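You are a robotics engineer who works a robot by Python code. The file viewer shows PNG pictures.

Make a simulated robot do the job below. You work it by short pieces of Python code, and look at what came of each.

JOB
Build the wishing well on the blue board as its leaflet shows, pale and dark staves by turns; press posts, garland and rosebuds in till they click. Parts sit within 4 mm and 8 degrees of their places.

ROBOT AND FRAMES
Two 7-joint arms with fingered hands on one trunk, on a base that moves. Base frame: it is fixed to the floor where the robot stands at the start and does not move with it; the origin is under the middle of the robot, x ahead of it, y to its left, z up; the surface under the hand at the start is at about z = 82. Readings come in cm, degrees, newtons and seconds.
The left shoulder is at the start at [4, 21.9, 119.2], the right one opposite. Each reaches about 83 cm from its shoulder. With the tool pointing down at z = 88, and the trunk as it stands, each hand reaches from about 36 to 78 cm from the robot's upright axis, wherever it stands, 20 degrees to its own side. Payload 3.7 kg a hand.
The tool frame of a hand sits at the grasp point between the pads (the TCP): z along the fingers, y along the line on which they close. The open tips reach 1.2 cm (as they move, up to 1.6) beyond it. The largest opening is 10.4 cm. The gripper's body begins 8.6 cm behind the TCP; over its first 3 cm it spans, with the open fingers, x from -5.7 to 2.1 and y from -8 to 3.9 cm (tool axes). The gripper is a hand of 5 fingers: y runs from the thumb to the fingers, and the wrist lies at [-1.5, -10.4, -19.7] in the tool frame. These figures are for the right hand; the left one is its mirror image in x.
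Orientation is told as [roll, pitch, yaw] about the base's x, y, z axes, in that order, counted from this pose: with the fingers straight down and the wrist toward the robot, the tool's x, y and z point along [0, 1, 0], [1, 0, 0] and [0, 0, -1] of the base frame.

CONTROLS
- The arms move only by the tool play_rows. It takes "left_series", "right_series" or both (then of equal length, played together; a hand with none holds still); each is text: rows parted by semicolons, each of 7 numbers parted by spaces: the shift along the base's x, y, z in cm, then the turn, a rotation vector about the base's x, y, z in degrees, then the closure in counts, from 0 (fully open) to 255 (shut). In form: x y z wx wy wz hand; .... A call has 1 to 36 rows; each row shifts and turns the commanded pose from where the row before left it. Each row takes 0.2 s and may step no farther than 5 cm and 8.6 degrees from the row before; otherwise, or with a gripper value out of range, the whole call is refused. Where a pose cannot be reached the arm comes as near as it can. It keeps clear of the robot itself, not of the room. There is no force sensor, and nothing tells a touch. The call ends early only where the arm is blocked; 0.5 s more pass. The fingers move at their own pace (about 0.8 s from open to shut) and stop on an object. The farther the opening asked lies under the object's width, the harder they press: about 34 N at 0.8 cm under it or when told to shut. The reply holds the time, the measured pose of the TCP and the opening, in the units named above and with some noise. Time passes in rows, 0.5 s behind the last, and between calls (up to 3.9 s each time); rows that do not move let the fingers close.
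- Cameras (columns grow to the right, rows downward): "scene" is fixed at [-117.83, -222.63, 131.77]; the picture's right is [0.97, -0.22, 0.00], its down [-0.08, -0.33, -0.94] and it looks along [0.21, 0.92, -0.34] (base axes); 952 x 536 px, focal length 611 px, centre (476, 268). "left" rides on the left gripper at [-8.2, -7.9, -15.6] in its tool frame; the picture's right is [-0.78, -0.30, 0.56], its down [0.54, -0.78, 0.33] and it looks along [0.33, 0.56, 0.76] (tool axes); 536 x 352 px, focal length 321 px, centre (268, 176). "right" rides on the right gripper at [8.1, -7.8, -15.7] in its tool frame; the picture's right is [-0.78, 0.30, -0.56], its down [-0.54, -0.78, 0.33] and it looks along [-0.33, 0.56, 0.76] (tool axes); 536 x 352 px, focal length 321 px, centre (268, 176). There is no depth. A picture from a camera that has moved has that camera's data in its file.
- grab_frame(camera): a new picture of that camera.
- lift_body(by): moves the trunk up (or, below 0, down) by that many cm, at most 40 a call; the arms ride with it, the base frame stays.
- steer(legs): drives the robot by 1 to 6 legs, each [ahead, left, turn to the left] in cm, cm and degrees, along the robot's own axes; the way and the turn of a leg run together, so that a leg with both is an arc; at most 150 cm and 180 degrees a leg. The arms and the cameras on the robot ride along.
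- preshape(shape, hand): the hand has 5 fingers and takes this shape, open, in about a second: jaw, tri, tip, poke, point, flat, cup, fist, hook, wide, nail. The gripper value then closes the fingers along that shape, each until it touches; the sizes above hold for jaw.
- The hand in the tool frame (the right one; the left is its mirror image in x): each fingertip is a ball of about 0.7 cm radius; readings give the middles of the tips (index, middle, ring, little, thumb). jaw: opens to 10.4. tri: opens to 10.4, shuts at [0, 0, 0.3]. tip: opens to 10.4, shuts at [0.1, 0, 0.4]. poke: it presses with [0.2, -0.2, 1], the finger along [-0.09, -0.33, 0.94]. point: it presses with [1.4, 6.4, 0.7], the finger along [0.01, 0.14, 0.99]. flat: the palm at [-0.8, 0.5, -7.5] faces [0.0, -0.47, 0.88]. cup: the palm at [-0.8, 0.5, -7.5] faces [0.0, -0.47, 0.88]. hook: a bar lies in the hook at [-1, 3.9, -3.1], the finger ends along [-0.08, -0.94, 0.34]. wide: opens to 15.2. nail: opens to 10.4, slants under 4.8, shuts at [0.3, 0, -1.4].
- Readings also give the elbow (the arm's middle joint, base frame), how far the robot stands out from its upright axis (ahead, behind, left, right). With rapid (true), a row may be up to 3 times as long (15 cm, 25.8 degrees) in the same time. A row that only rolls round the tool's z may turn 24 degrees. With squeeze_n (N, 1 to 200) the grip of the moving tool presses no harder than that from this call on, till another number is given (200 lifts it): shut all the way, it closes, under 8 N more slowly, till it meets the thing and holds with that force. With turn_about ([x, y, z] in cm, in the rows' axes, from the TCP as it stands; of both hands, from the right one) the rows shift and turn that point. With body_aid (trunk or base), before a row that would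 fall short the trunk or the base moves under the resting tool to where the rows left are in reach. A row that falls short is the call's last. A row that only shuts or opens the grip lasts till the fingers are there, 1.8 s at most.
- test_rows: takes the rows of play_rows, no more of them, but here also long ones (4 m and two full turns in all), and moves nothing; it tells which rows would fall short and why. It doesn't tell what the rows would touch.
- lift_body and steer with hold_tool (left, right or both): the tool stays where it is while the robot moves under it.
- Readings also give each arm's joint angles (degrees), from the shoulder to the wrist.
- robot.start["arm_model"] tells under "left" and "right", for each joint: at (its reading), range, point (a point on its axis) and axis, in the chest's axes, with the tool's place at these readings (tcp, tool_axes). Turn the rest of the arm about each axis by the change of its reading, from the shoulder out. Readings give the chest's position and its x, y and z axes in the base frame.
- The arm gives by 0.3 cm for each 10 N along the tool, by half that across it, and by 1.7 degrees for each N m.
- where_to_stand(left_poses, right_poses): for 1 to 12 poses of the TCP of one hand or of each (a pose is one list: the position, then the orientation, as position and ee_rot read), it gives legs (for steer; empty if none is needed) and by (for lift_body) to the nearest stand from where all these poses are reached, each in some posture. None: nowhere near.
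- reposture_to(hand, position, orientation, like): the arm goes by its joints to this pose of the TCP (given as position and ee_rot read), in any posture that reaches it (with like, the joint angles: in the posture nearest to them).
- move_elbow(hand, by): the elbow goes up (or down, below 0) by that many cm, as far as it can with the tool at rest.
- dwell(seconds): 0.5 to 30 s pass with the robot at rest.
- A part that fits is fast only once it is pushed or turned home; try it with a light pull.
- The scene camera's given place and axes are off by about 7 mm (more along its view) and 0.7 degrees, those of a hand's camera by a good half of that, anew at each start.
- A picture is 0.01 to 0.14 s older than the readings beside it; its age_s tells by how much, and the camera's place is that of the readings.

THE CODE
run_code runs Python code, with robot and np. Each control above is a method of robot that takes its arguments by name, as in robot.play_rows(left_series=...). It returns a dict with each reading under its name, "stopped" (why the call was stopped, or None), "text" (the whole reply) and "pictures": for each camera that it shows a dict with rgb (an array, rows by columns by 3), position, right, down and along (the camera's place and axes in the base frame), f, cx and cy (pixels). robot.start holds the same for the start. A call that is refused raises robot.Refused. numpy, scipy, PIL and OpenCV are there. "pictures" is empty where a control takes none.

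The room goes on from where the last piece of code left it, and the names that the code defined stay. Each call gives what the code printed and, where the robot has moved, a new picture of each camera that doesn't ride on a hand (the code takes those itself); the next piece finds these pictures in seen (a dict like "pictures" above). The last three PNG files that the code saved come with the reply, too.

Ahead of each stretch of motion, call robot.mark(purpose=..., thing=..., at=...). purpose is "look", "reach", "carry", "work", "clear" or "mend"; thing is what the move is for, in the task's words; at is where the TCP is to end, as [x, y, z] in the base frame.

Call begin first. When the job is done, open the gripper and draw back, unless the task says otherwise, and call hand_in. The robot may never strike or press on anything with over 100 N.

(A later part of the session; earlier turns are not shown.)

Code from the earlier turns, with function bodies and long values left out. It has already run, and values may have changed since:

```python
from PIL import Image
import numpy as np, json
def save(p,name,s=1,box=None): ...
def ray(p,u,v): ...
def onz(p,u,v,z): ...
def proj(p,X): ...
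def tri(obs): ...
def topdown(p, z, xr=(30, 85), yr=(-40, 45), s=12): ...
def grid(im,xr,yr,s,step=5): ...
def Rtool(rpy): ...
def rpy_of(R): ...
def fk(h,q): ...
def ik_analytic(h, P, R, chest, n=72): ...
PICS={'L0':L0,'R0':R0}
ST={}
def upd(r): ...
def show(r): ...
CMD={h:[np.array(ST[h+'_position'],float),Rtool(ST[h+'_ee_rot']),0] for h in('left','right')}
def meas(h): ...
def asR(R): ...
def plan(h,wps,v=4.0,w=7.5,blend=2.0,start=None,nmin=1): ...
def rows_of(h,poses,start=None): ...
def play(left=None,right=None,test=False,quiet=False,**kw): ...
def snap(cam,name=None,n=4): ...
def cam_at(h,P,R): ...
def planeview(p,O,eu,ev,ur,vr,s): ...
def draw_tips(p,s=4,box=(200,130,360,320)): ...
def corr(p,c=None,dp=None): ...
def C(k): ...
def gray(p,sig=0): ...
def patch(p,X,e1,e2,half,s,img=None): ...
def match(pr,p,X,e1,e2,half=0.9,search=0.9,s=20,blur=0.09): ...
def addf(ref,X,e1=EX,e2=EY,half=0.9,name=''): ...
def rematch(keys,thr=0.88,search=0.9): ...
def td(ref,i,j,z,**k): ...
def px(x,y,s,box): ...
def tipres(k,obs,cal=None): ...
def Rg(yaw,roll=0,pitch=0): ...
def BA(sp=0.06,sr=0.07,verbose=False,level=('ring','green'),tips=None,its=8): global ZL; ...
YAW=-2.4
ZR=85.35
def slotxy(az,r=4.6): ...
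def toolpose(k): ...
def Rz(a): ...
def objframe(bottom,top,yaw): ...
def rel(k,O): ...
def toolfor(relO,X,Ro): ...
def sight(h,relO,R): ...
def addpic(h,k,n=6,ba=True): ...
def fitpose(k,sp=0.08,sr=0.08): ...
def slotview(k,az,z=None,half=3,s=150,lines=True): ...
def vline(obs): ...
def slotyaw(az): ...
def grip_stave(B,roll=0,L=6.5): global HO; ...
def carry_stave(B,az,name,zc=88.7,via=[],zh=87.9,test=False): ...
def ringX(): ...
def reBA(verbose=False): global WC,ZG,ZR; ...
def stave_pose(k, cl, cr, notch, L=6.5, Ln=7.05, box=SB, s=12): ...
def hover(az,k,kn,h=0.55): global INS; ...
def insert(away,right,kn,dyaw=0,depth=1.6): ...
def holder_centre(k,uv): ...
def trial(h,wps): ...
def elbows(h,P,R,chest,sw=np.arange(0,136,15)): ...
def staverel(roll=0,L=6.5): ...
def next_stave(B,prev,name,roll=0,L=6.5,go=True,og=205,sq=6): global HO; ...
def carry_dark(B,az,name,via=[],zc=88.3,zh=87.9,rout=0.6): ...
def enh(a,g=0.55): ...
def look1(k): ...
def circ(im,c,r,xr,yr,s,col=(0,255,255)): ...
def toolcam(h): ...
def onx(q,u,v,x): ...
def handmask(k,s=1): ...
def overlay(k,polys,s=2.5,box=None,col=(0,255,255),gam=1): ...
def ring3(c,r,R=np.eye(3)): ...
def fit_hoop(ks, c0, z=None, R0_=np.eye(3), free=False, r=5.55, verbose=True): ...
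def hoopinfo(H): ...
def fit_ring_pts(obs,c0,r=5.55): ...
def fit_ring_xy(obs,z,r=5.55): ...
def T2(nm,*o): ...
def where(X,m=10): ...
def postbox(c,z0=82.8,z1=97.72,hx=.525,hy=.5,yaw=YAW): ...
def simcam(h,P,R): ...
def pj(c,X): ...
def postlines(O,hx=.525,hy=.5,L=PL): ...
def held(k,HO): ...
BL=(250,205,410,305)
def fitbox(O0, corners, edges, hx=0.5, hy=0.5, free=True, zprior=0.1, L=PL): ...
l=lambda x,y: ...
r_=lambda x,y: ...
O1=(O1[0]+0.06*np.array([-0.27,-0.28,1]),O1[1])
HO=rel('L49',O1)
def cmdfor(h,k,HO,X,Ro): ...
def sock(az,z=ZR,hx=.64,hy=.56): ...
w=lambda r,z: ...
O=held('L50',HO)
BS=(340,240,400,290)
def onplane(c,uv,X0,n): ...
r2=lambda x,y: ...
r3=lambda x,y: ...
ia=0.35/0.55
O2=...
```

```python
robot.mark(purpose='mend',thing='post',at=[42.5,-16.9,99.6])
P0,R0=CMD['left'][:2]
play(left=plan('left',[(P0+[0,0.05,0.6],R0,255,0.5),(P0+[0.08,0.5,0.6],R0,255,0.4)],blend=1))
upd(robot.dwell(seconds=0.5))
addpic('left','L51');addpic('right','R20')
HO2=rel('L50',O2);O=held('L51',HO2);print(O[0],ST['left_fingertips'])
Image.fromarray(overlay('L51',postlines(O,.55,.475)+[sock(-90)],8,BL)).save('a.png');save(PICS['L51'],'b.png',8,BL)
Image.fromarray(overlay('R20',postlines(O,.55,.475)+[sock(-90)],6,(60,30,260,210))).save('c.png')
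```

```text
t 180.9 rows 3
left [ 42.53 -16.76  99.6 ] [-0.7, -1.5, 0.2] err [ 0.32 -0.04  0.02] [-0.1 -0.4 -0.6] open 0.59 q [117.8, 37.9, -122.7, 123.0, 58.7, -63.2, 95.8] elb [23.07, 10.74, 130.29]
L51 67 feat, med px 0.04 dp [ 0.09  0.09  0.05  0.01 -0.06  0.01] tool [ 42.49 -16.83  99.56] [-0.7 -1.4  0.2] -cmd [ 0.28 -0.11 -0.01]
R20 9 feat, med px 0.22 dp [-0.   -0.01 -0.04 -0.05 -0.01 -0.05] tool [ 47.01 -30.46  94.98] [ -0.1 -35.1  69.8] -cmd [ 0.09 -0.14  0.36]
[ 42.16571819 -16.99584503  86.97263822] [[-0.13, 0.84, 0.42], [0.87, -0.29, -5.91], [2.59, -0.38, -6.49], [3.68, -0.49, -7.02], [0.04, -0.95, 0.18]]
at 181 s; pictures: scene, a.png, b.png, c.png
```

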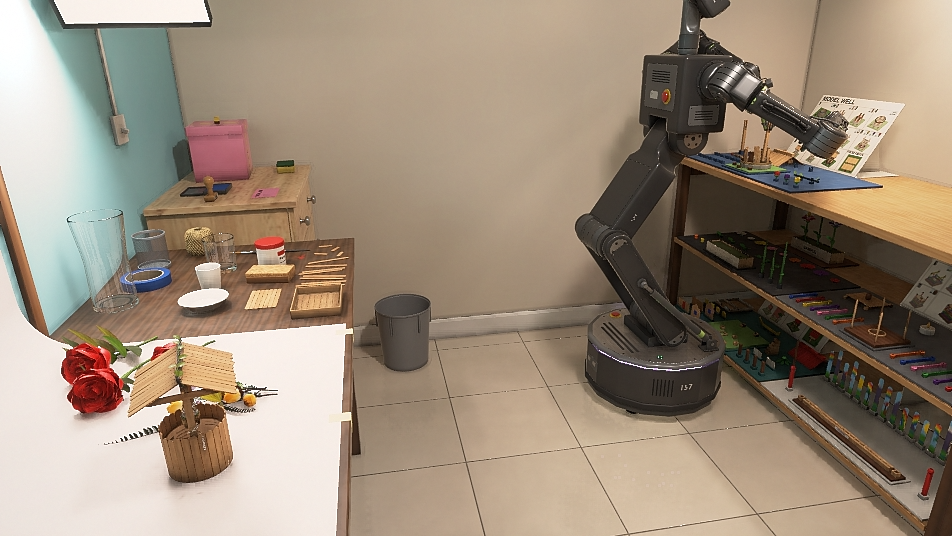

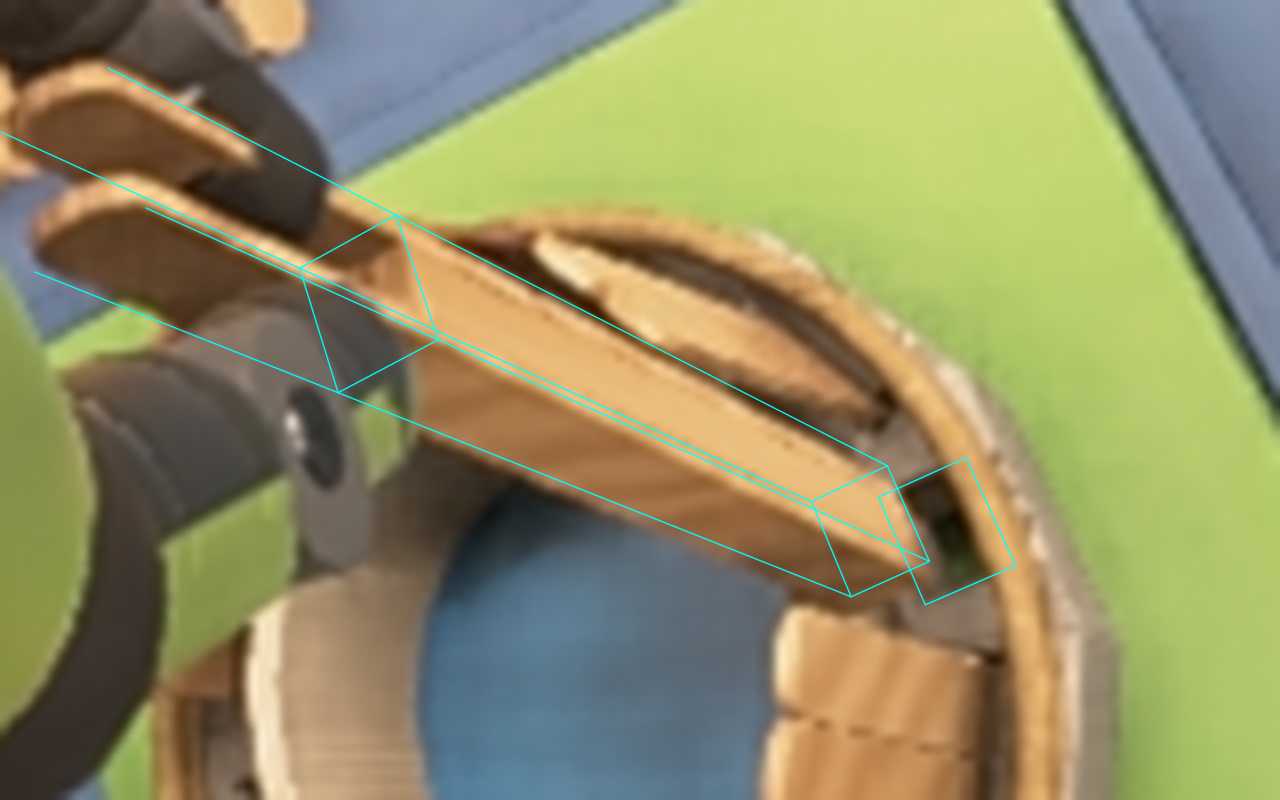

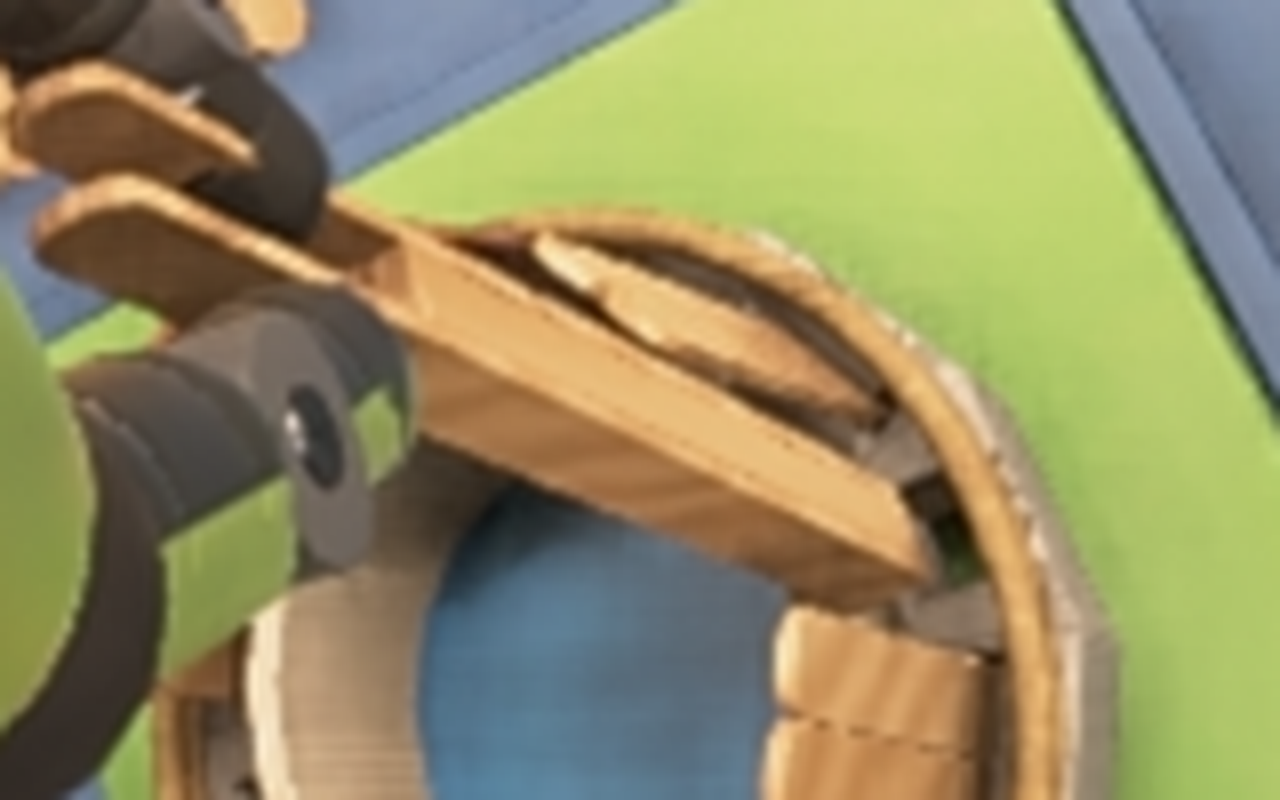

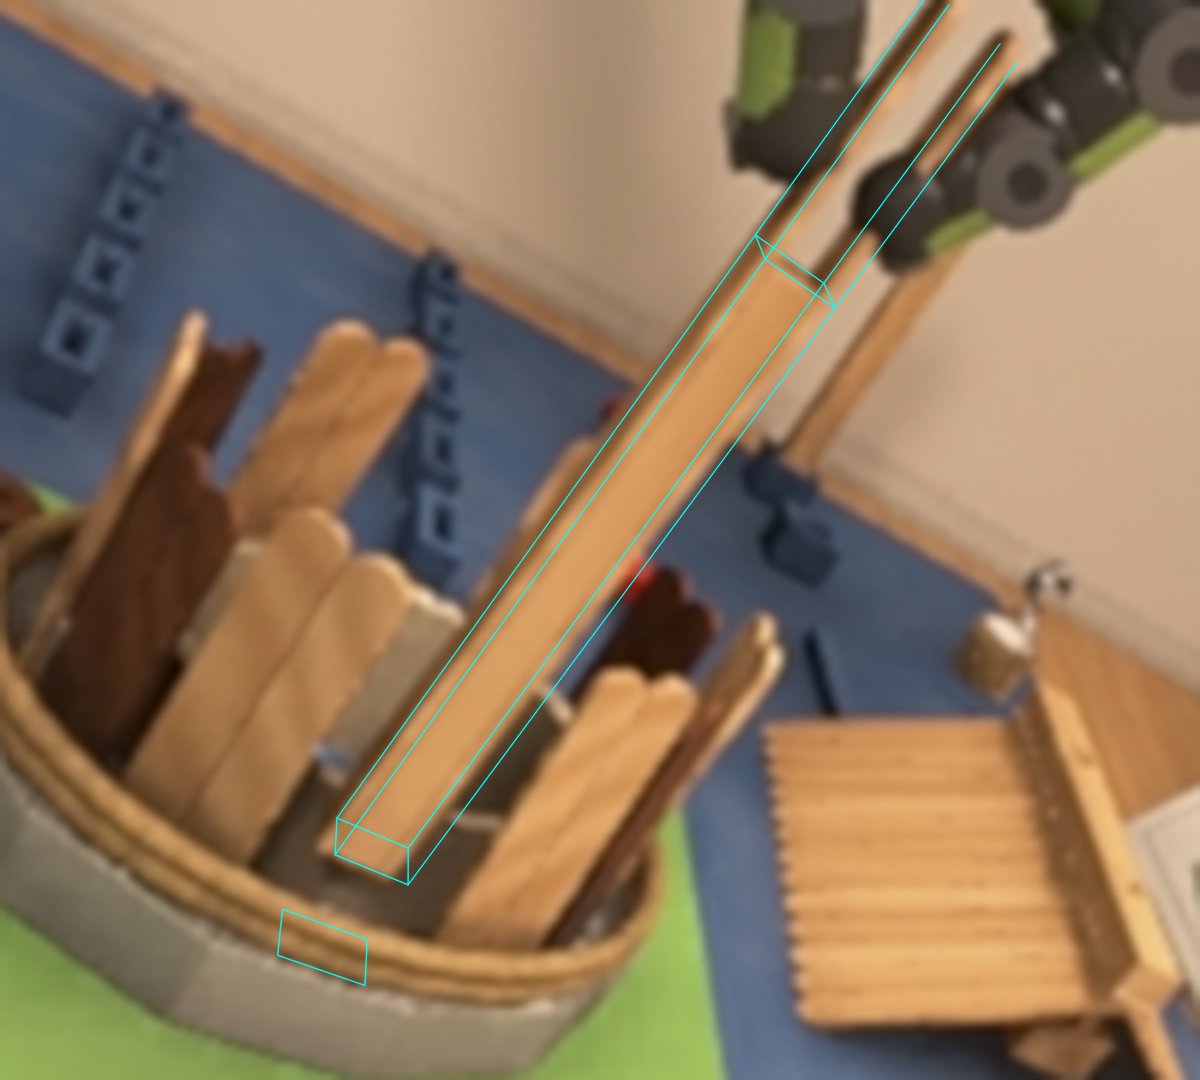

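```python
r4=lambda x,y:px(x,y,6,(60,30))
O3=fitbox(O,[('L51',(-1,1,0),l(855,613)),('L51',(1,-1,0),l(895,480)),('L51',(-1,-1,0),l(936,583)),('R20',(-1,-1,0),r4(316,850)),('R20',(1,-1,0),r4(391,880)),('L51',(ia,-1,10.8),l(400,240)),('L51',(-ia,-1,10.8),l(418,302))],
 [('L51',(1,-1),l(430,232)),('L51',(1,-1),l(200,115)),('L51',(1,-1),l(700,378)),('L51',(-1,-1),l(420,338)),('L51',(-1,-1),l(700,470)),('L51',(-1,-1),l(220,226)),('L51',(-1,1),l(440,438)),('L51',(-1,1),l(600,508)),('L51',(-1,1),l(760,574)),
  ('R20',(-1,1),r4(700,310)),('R20',(1,-1),r4(480,760)),('R20',(1,-1),r4(790,360))],hx=.55,hy=.475,zprior=5)
Image.fromarray(overlay('L51',postlines(O3,.55,.475)+[sock(-90)],16,(335,240,400,295))).save('a.png')
Image.fromarray(overlay('L49',[sock(-90)],22,(360,250,405,295),gam=1.4)).save('b.png')
Image.fromarray(overlay('L46',[sock(90)],22,(372,130,417,175),gam=1.4)).save('c.png')
```

```text
foot [ 41.95 -16.96  86.95] tilt(x,y) [3.5 0.4] yaw -2.6 hx,hy [0.53 0.49] res [-0.   0.3  0.3  0.9  0.  -0.3  0.6 -0.2 -0.2 -0.1 -0.4 -0.6  0.4  1.2
  0.3 -0.4  0.3 -0.8 -0.4  0.9 -0.1 -0.2  0.1 -0.1 -0.4 -0.5 -0.  -0.2
  0.2 -0.1]
at 181 s; pictures: a.png, b.png, c.png
```

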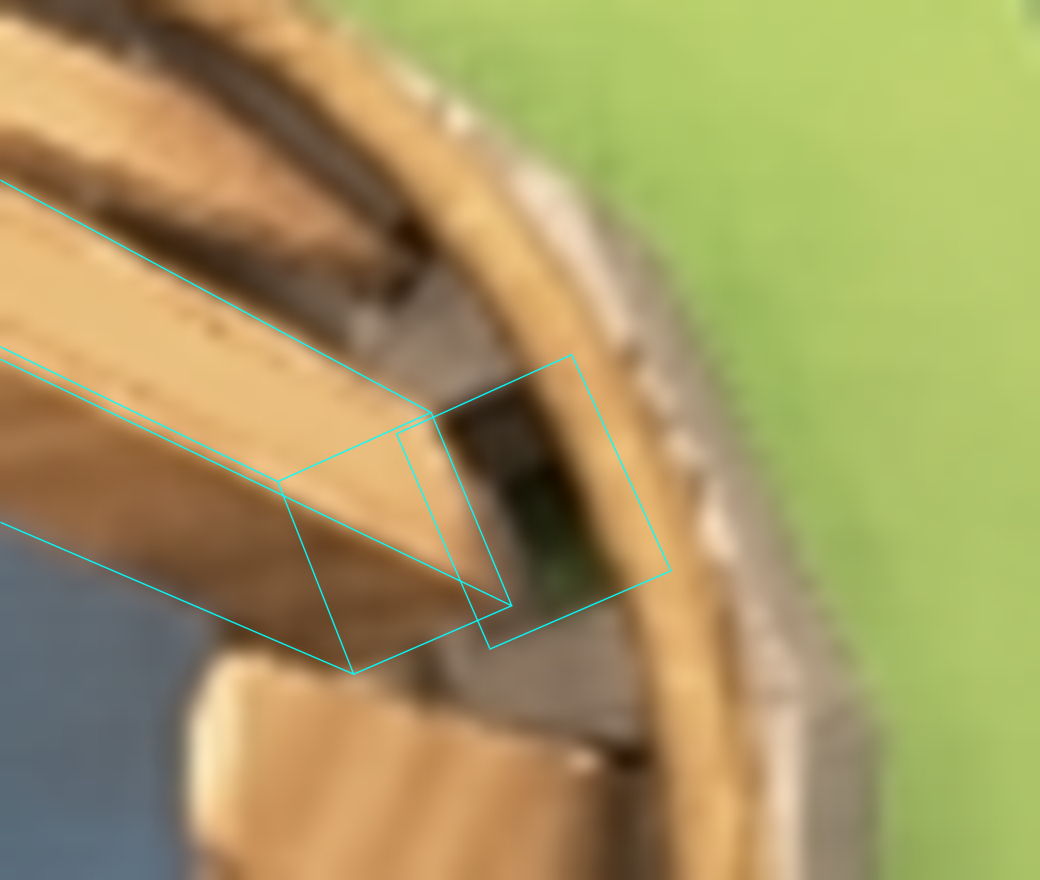

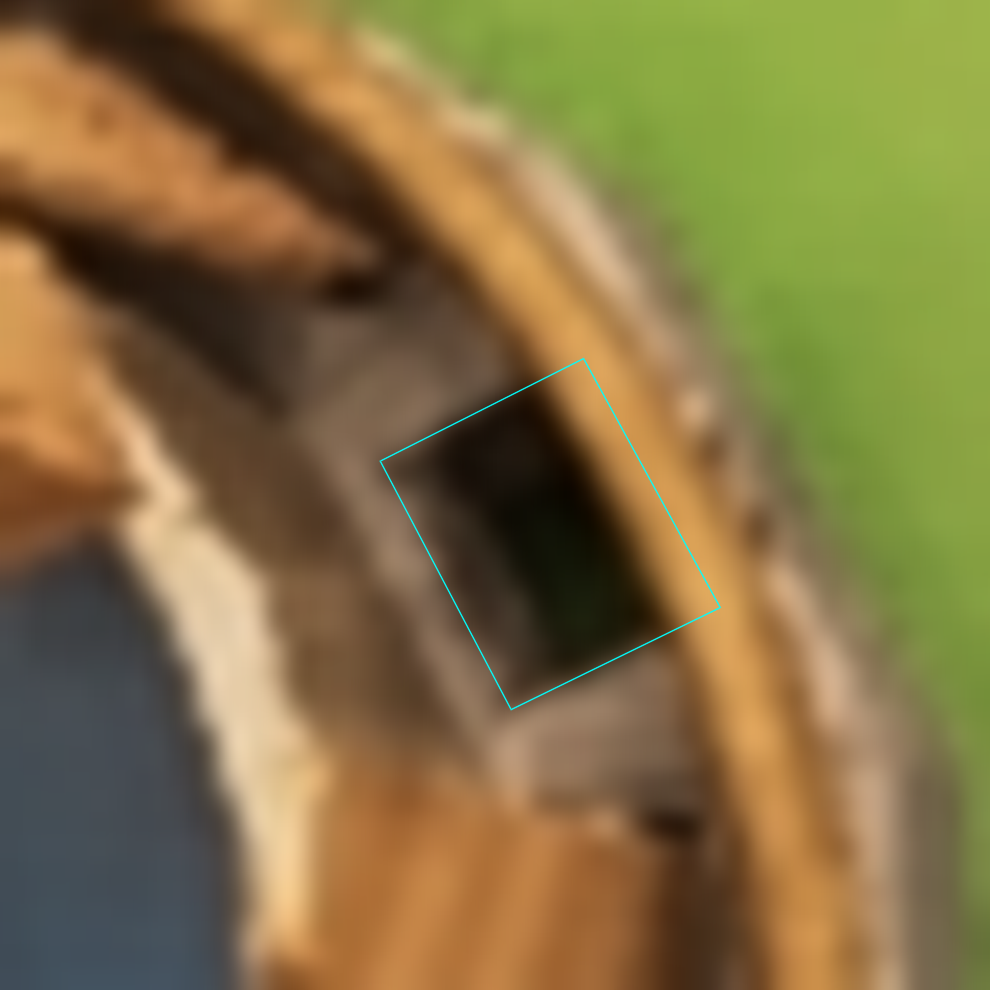

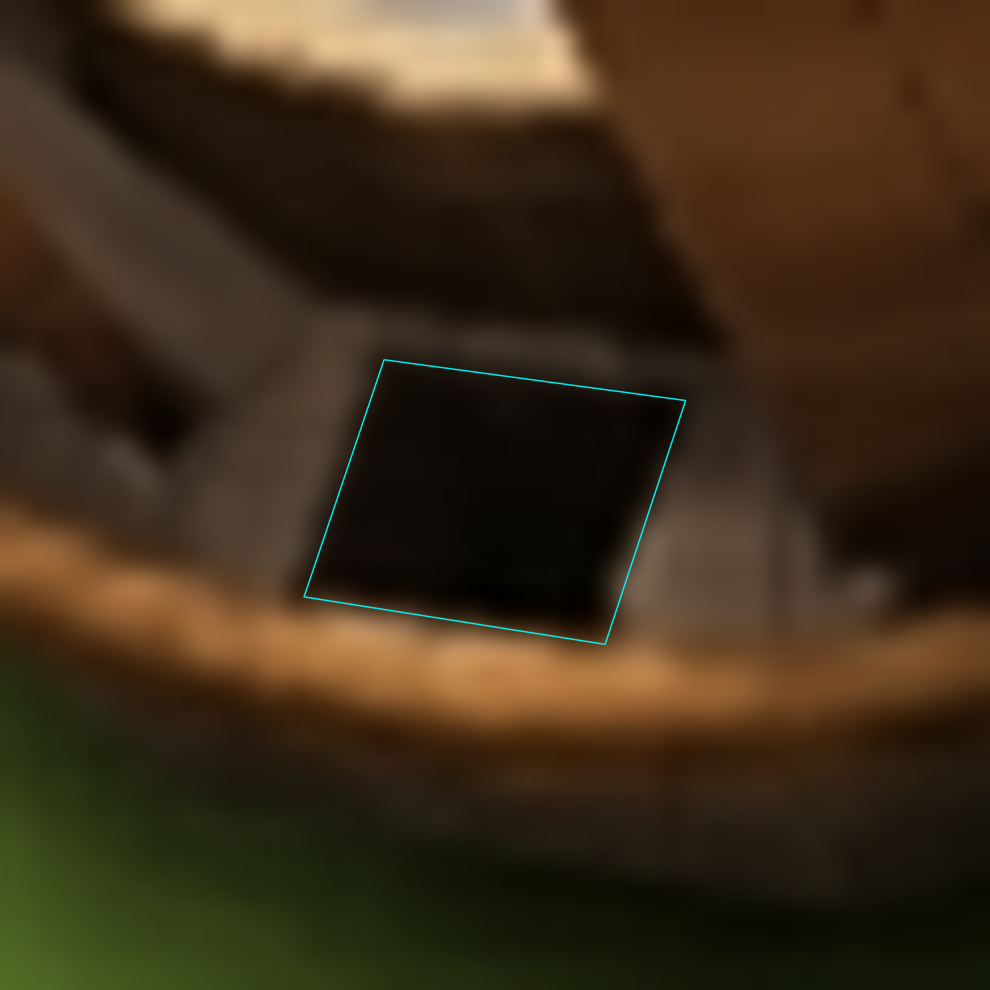

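```python
HO=rel('L51',O3)
robot.mark(purpose='carry',thing='post',at=[42.2,-17.4,96.4])
w=lambda r,z:(*cmdfor('left','L51',HO,[*slotxy(-90,r),z],Rz(YAW)),255)
play(left=plan('left',[w(4.2,86.4)+(0.5,),w(4.25,85.75)+(0.5,),w(4.6,85.68)+(0.25,)],w=3,blend=1.0))
upd(robot.dwell(seconds=0.5))
addpic('left','L52');addpic('right','R21')
O=held('L52',HO);print(O[0],slotxy(-90),ST['left_fingertips'])
BS=(335,245,400,300)
Image.fromarray(overlay('L52',postlines(O,.535,.485)+[sock(-90)],16,BS)).save('a.png');save(PICS['L52'],'b.png',16,BS)
Image.fromarray(overlay('R21',postlines(O,.535,.485)+[sock(-90)],6,(60,30,260,210))).save('c.png')
```

```text
t 182.8 rows 5
left [ 42.12 -17.53  98.26] [-0.2, -4.7, 0.1] err [ 0.39 -0.31 -0.06] [-0.  -0.2 -0.9] open 0.34 q [115.2, 36.7, -123.0, 125.8, 51.0, -66.1, 102.1] elb [24.01, 10.0, 129.64]
L52 67 feat, med px 0.03 dp [-0.01 -0.01 -0.04 -0.    0.02 -0.06] tool [ 42.04 -17.46  98.35] [-0.2 -4.6  0.1] -cmd [ 0.3  -0.24  0.03]
R21 9 feat, med px 0.15 dp [-0.   -0.01 -0.02 -0.03 -0.01 -0.04] tool [ 47.01 -30.46  94.98] [ -0.1 -35.2  69.8] -cmd [ 0.08 -0.14  0.37]
[ 42.20491793 -17.49706535  85.72209885] [ 42.22685383 -17.37265447] [[-0.13, 0.67, 0.44], [0.87, -0.29, -5.91], [2.59, -0.38, -6.49], [3.68, -0.49, -7.02], [-0.21, -0.99, 0.33]]
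at 183 s; pictures: scene, a.png, b.png, c.png
```

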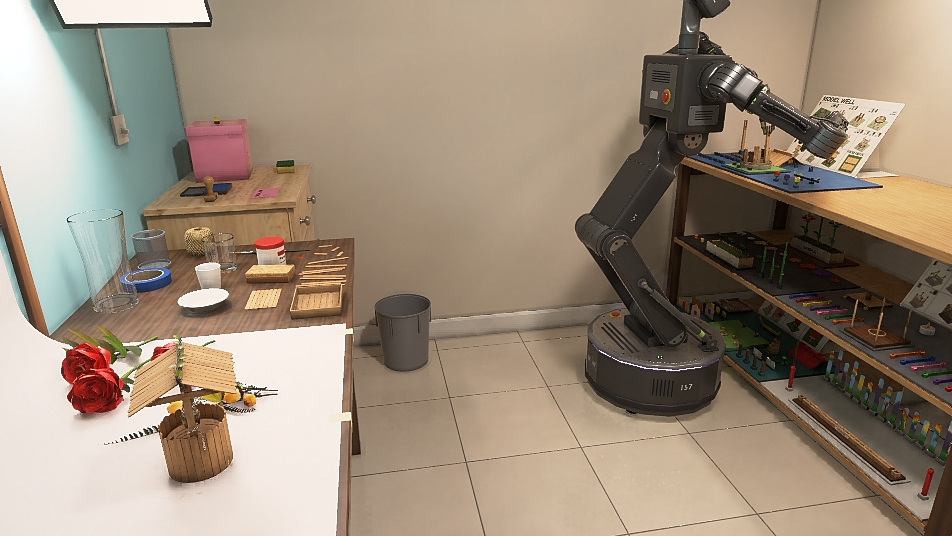

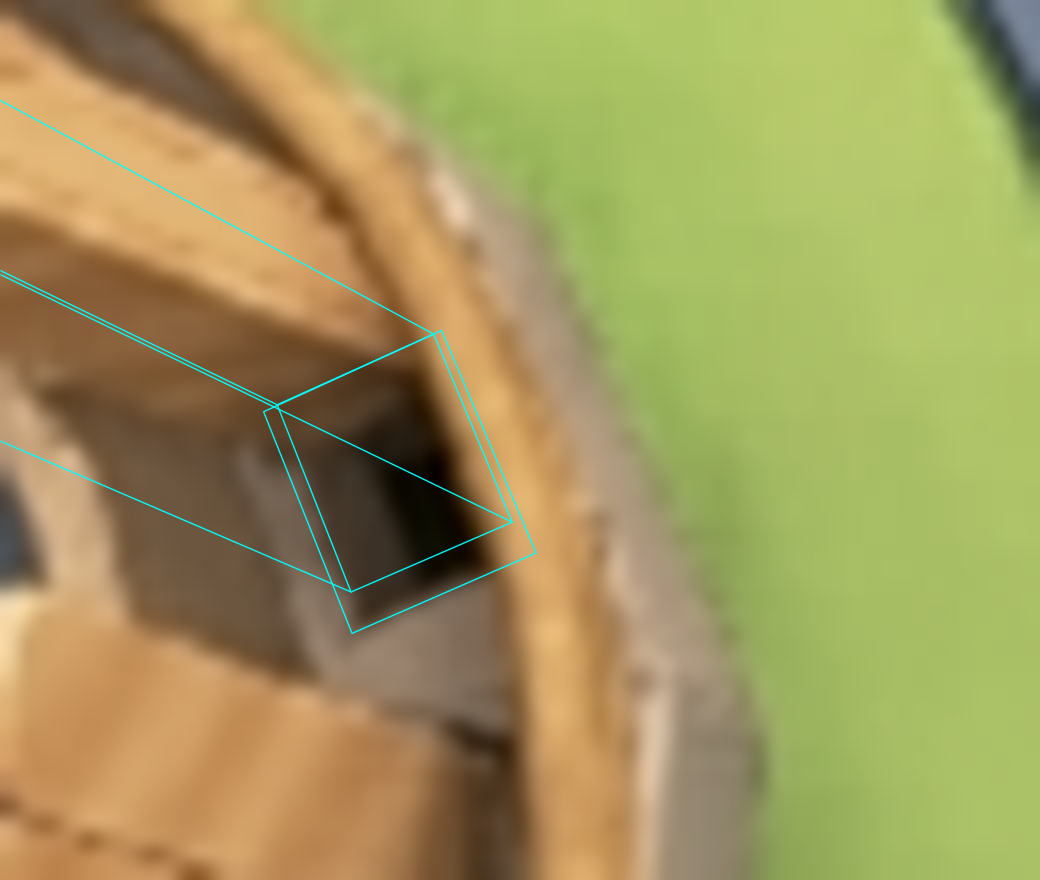

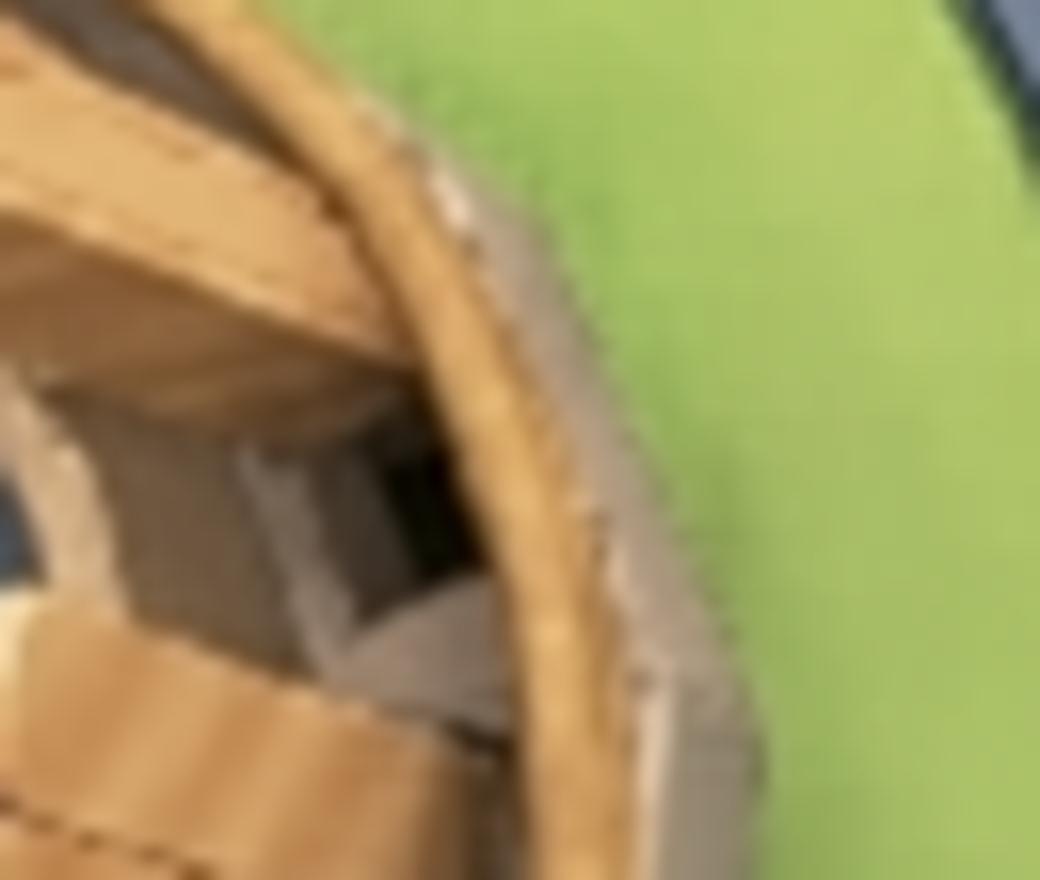

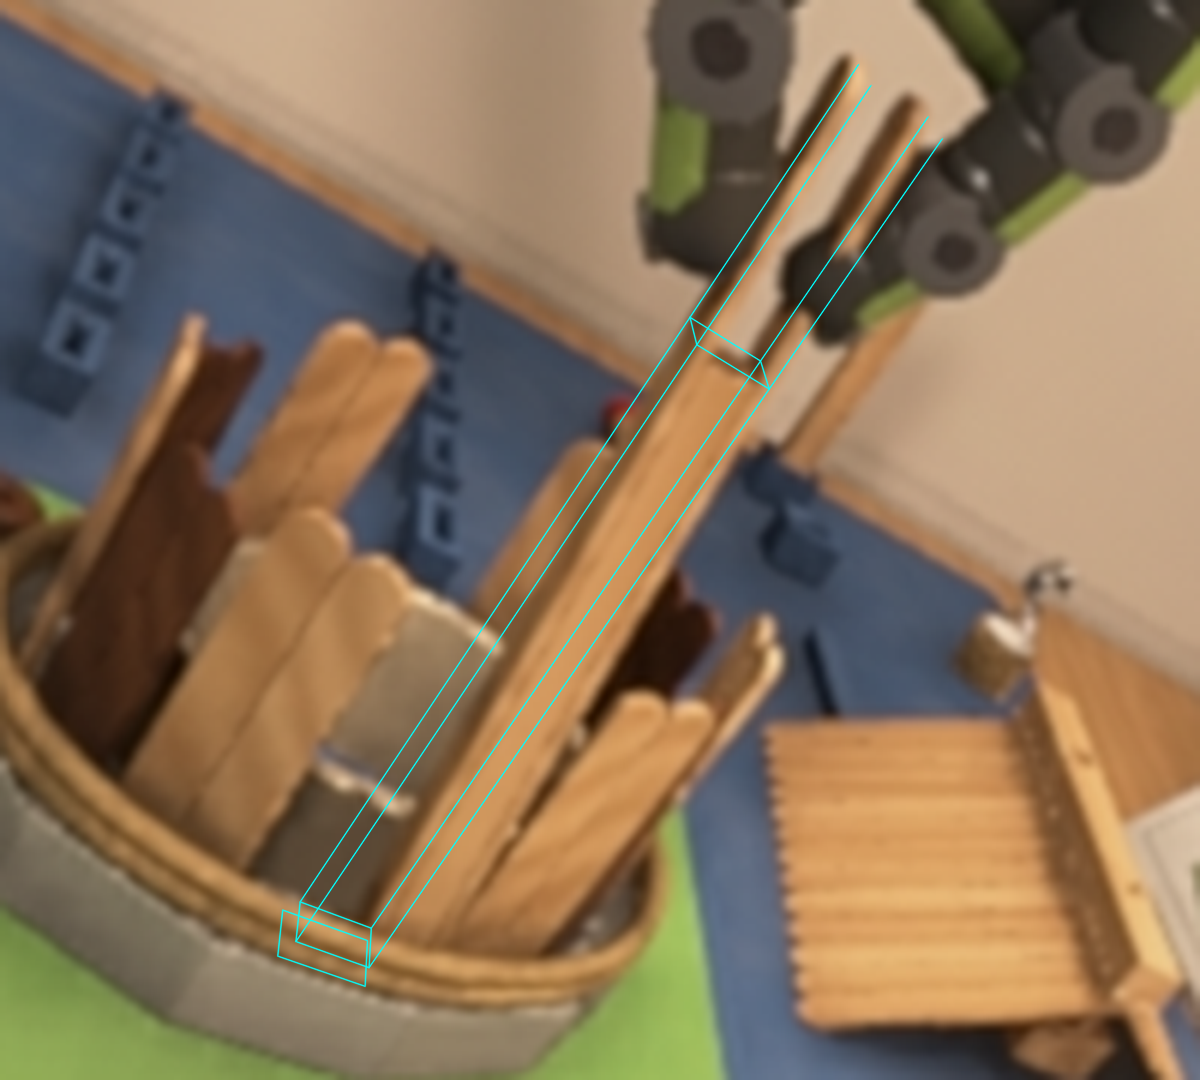

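```python
upd(robot.dwell(seconds=0.5))
addpic('left','L53');addpic('right','R22');print(ST['left_fingertips'],ST['left_opening'],ST['t'])
save(PICS['L53'],'a.png',8,BL);save(PICS['R22'],'b.png',14,(150,25,240,105));save(PICS['R22'],'c.png',6,(60,30,260,210))
```

```text
L53 67 feat, med px 0.03 dp [-0.01 -0.   -0.04 -0.    0.02 -0.06] tool [ 42.04 -17.46  98.35] [-0.2 -4.6  0.1] -cmd [ 0.31 -0.24  0.03]
R22 9 feat, med px 0.16 dp [-0.   -0.01 -0.02 -0.03 -0.   -0.04] tool [ 47.01 -30.46  94.98] [ -0.1 -35.2  69.8] -cmd [ 0.08 -0.14  0.37]
[[-0.13, 0.67, 0.44], [0.87, -0.29, -5.91], [2.59, -0.38, -6.49], [3.68, -0.49, -7.02], [-0.21, -0.99, 0.33]] 0.36 183.9
at 184 s; pictures: scene, a.png, b.png, c.png
```

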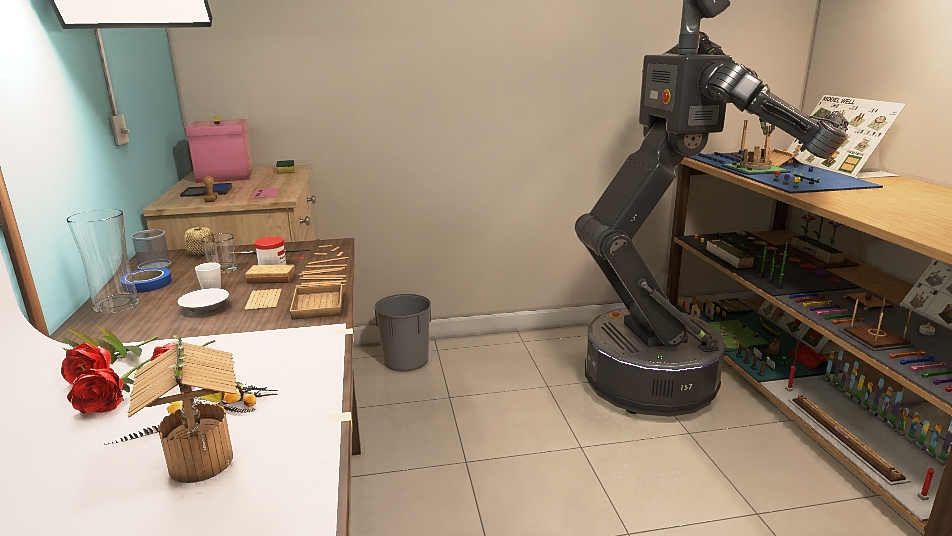

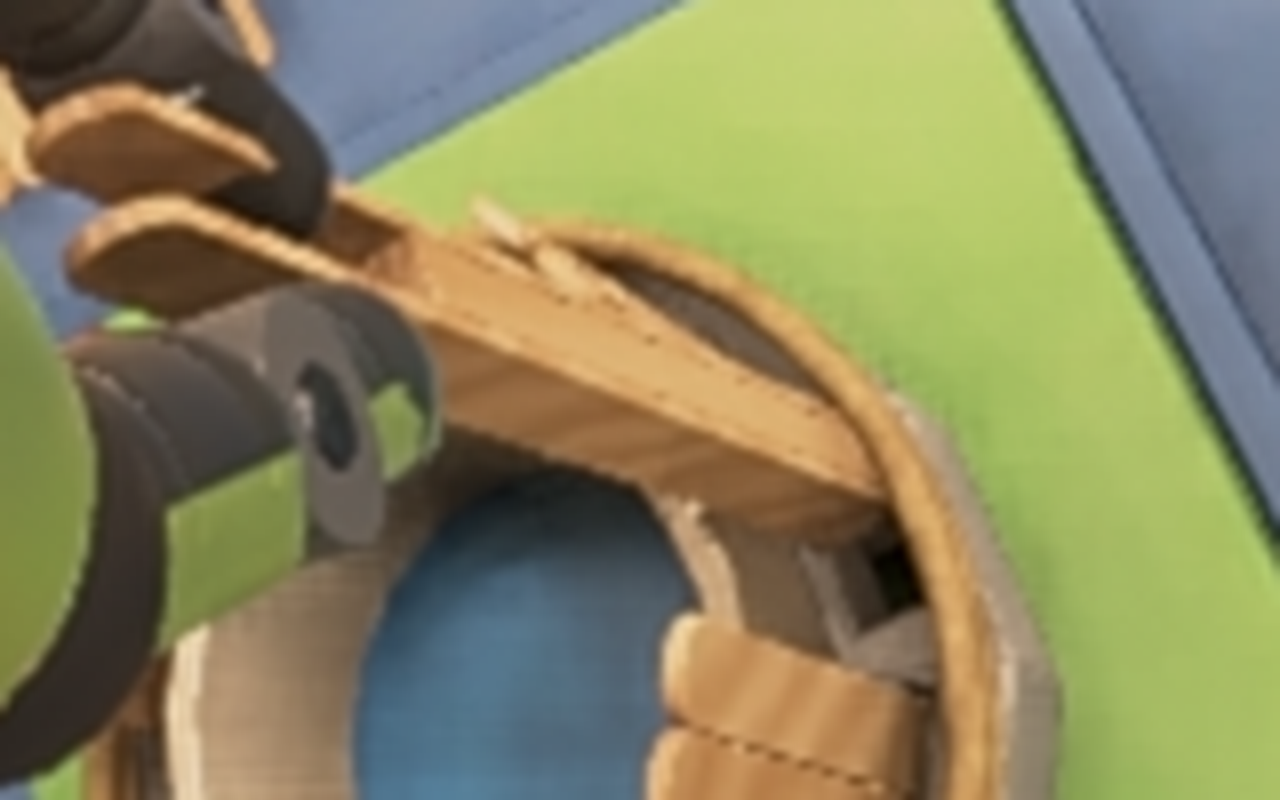

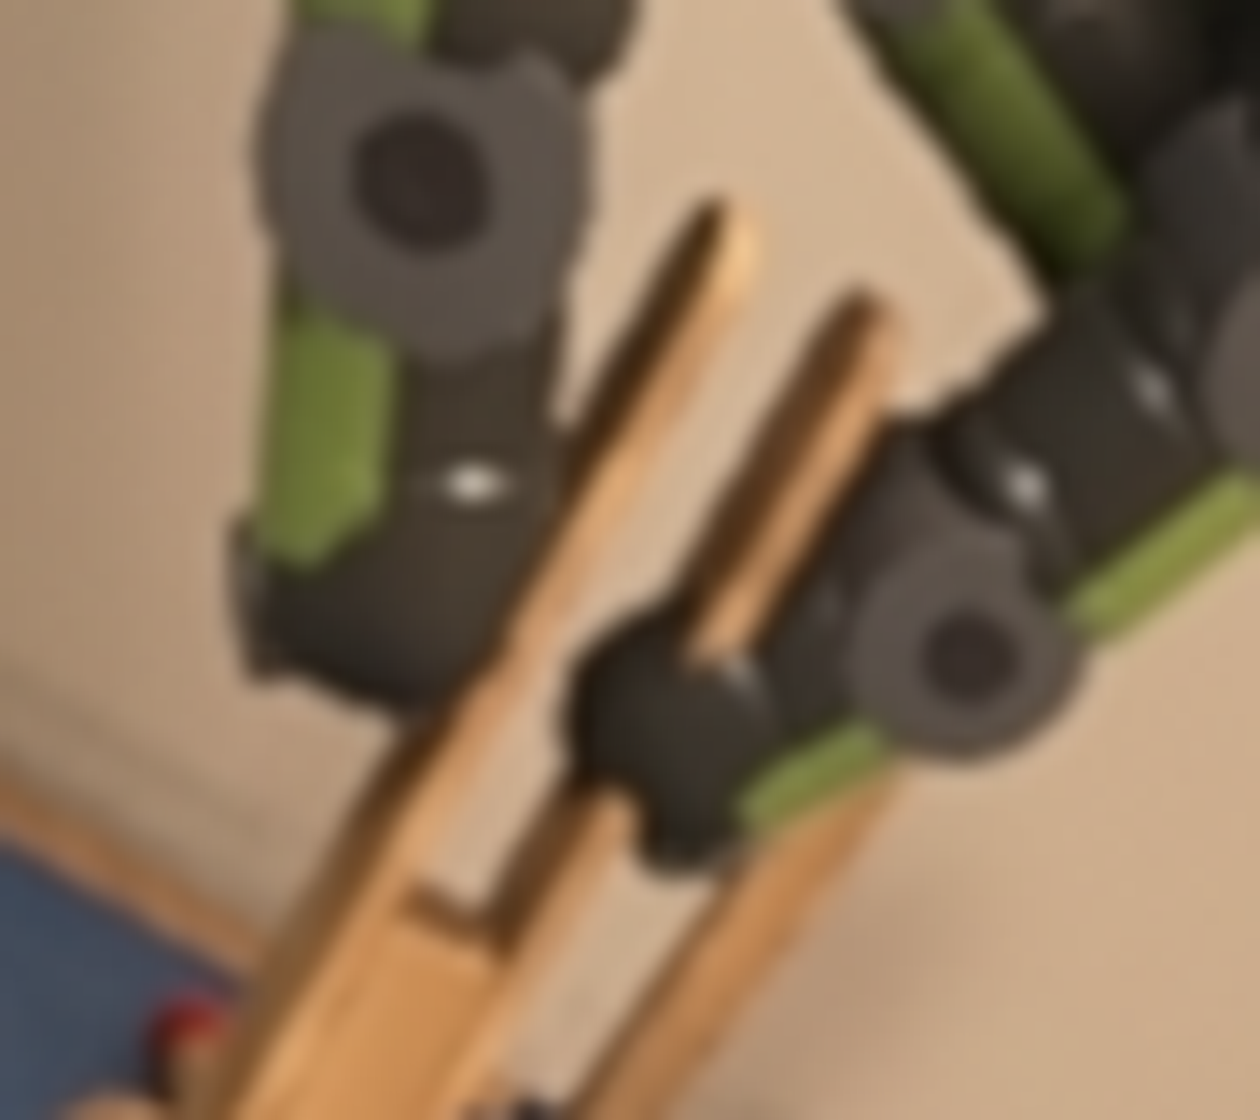

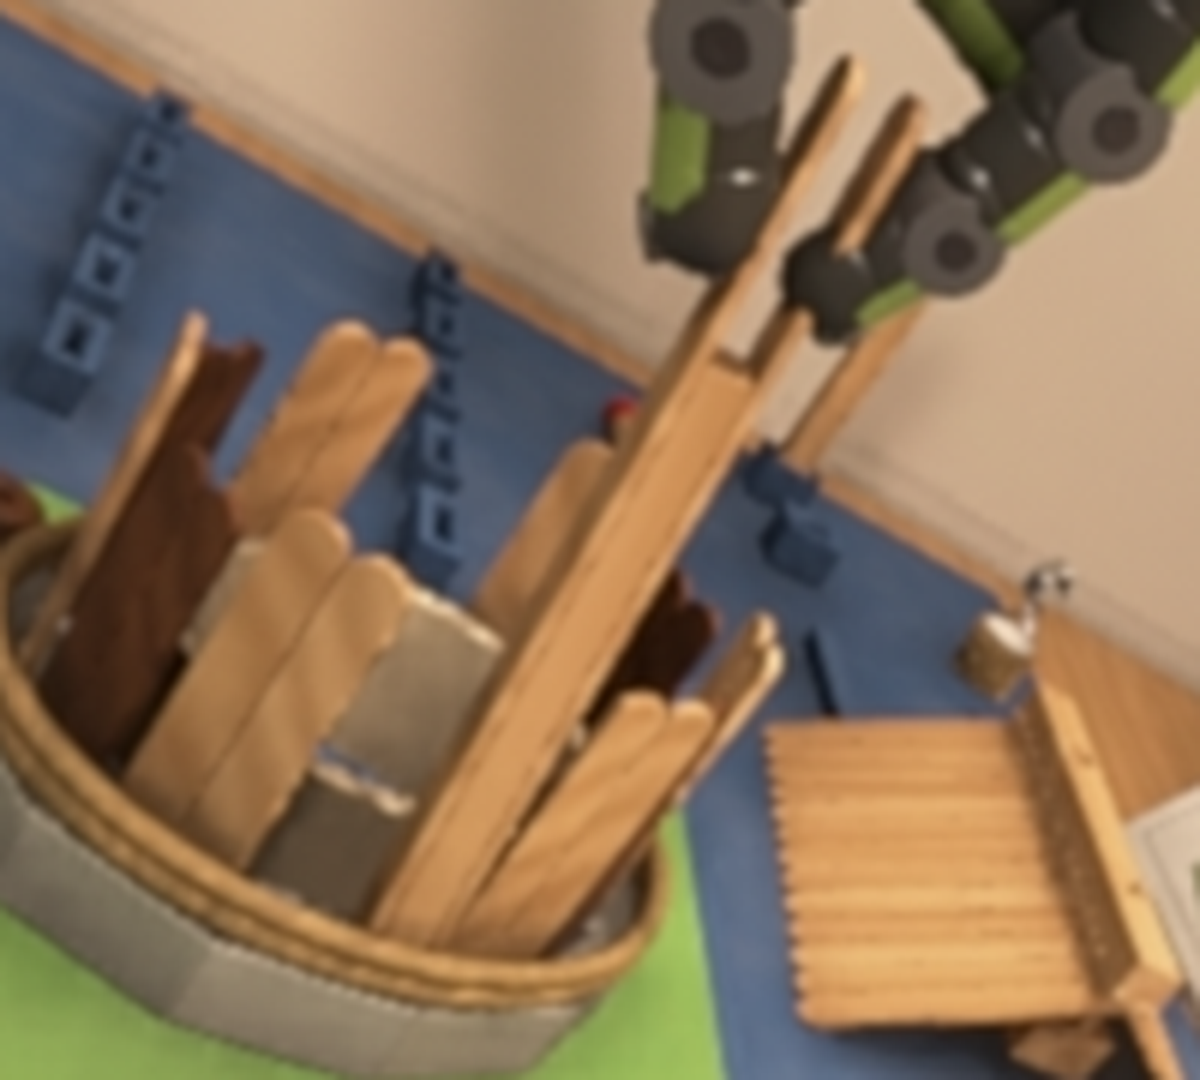

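```python
r5=lambda x,y:px(x,y,14,(150,25))
O4=fitbox(O,[('L53',(-1,1,0),l(815,543)),('L53',(ia,-1,10.8),l(408,237)),('L53',(-ia,-1,10.8),l(432,297)),('R22',(-ia,-1,10.8),r5(405,912)),('R22',(ia,-1,10.8),r5(510,965))],
 [('L53',(1,-1),l(420,225)),('L53',(1,-1),l(200,117)),('L53',(1,-1),l(830,403)),('L53',(-1,-1),l(440,333)),('L53',(-1,-1),l(700,432)),('L53',(-1,-1),l(870,495)),('L53',(-1,-1),l(250,240)),('L53',(-1,1),l(450,422)),('L53',(-1,1),l(620,478)),('L53',(-1,1),l(760,530)),
  ('R22',(-1,1),r5(620,330)),('R22',(-1,1),r5(250,965)),('R22',(-1,1),r4(480,715)),('R22',(1,-1),r4(480,880)),('R22',(1,-1),r4(630,655)),('R22',(1,-1),r5(470,1070))],hx=.535,hy=.485,zprior=5)
def tipsin(k,O):
    P,R=toolpose(k);T=P+PICS[k]['tips'][[0,4]]@R.T;return ((T-O[0])@O[1]).round(2).tolist()
for k,o in (('L49',O1),('L50',O2),('L51',O3),('L53',O4)): print(k,tipsin(k,o))
Image.fromarray(overlay('L53',postlines(O4,.535,.485)+[sock(-90)],8,BL)).save('a.png')
Image.fromarray(overlay('R22',postlines(O4,.535,.485)+[sock(-90)],6,(60,30,260,210))).save('c.png')
```

```text
foot [ 43.13 -17.34  85.65] tilt(x,y) [-4.6 -1.1] yaw 0.4 hx,hy [0.51  0.499] res [-0.3  0.1 -0.2 -0.6  0.6  1.  -0.  -0.1  0.1 -0.2 -0.4  0.4  0.7 -1.
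 -0.6 -0.   1.   0.   0.1 -0.5 -0.1 -1.3  1.1 -1.   1.8 -1.1 -0.  -0.2
  0.1  0.3]
L49 [[0.96, 0.03, 12.85], [-1.22, 0.12, 12.92]]
L50 [[0.72, -0.03, 12.23], [-1.14, 0.14, 12.35]]
L51 [[0.66, -0.06, 12.28], [-1.15, 0.02, 12.36]]
L53 [[0.6, -0.01, 12.31], [-1.06, -0.08, 12.42]]
at 184 s; pictures: a.png, c.png
```

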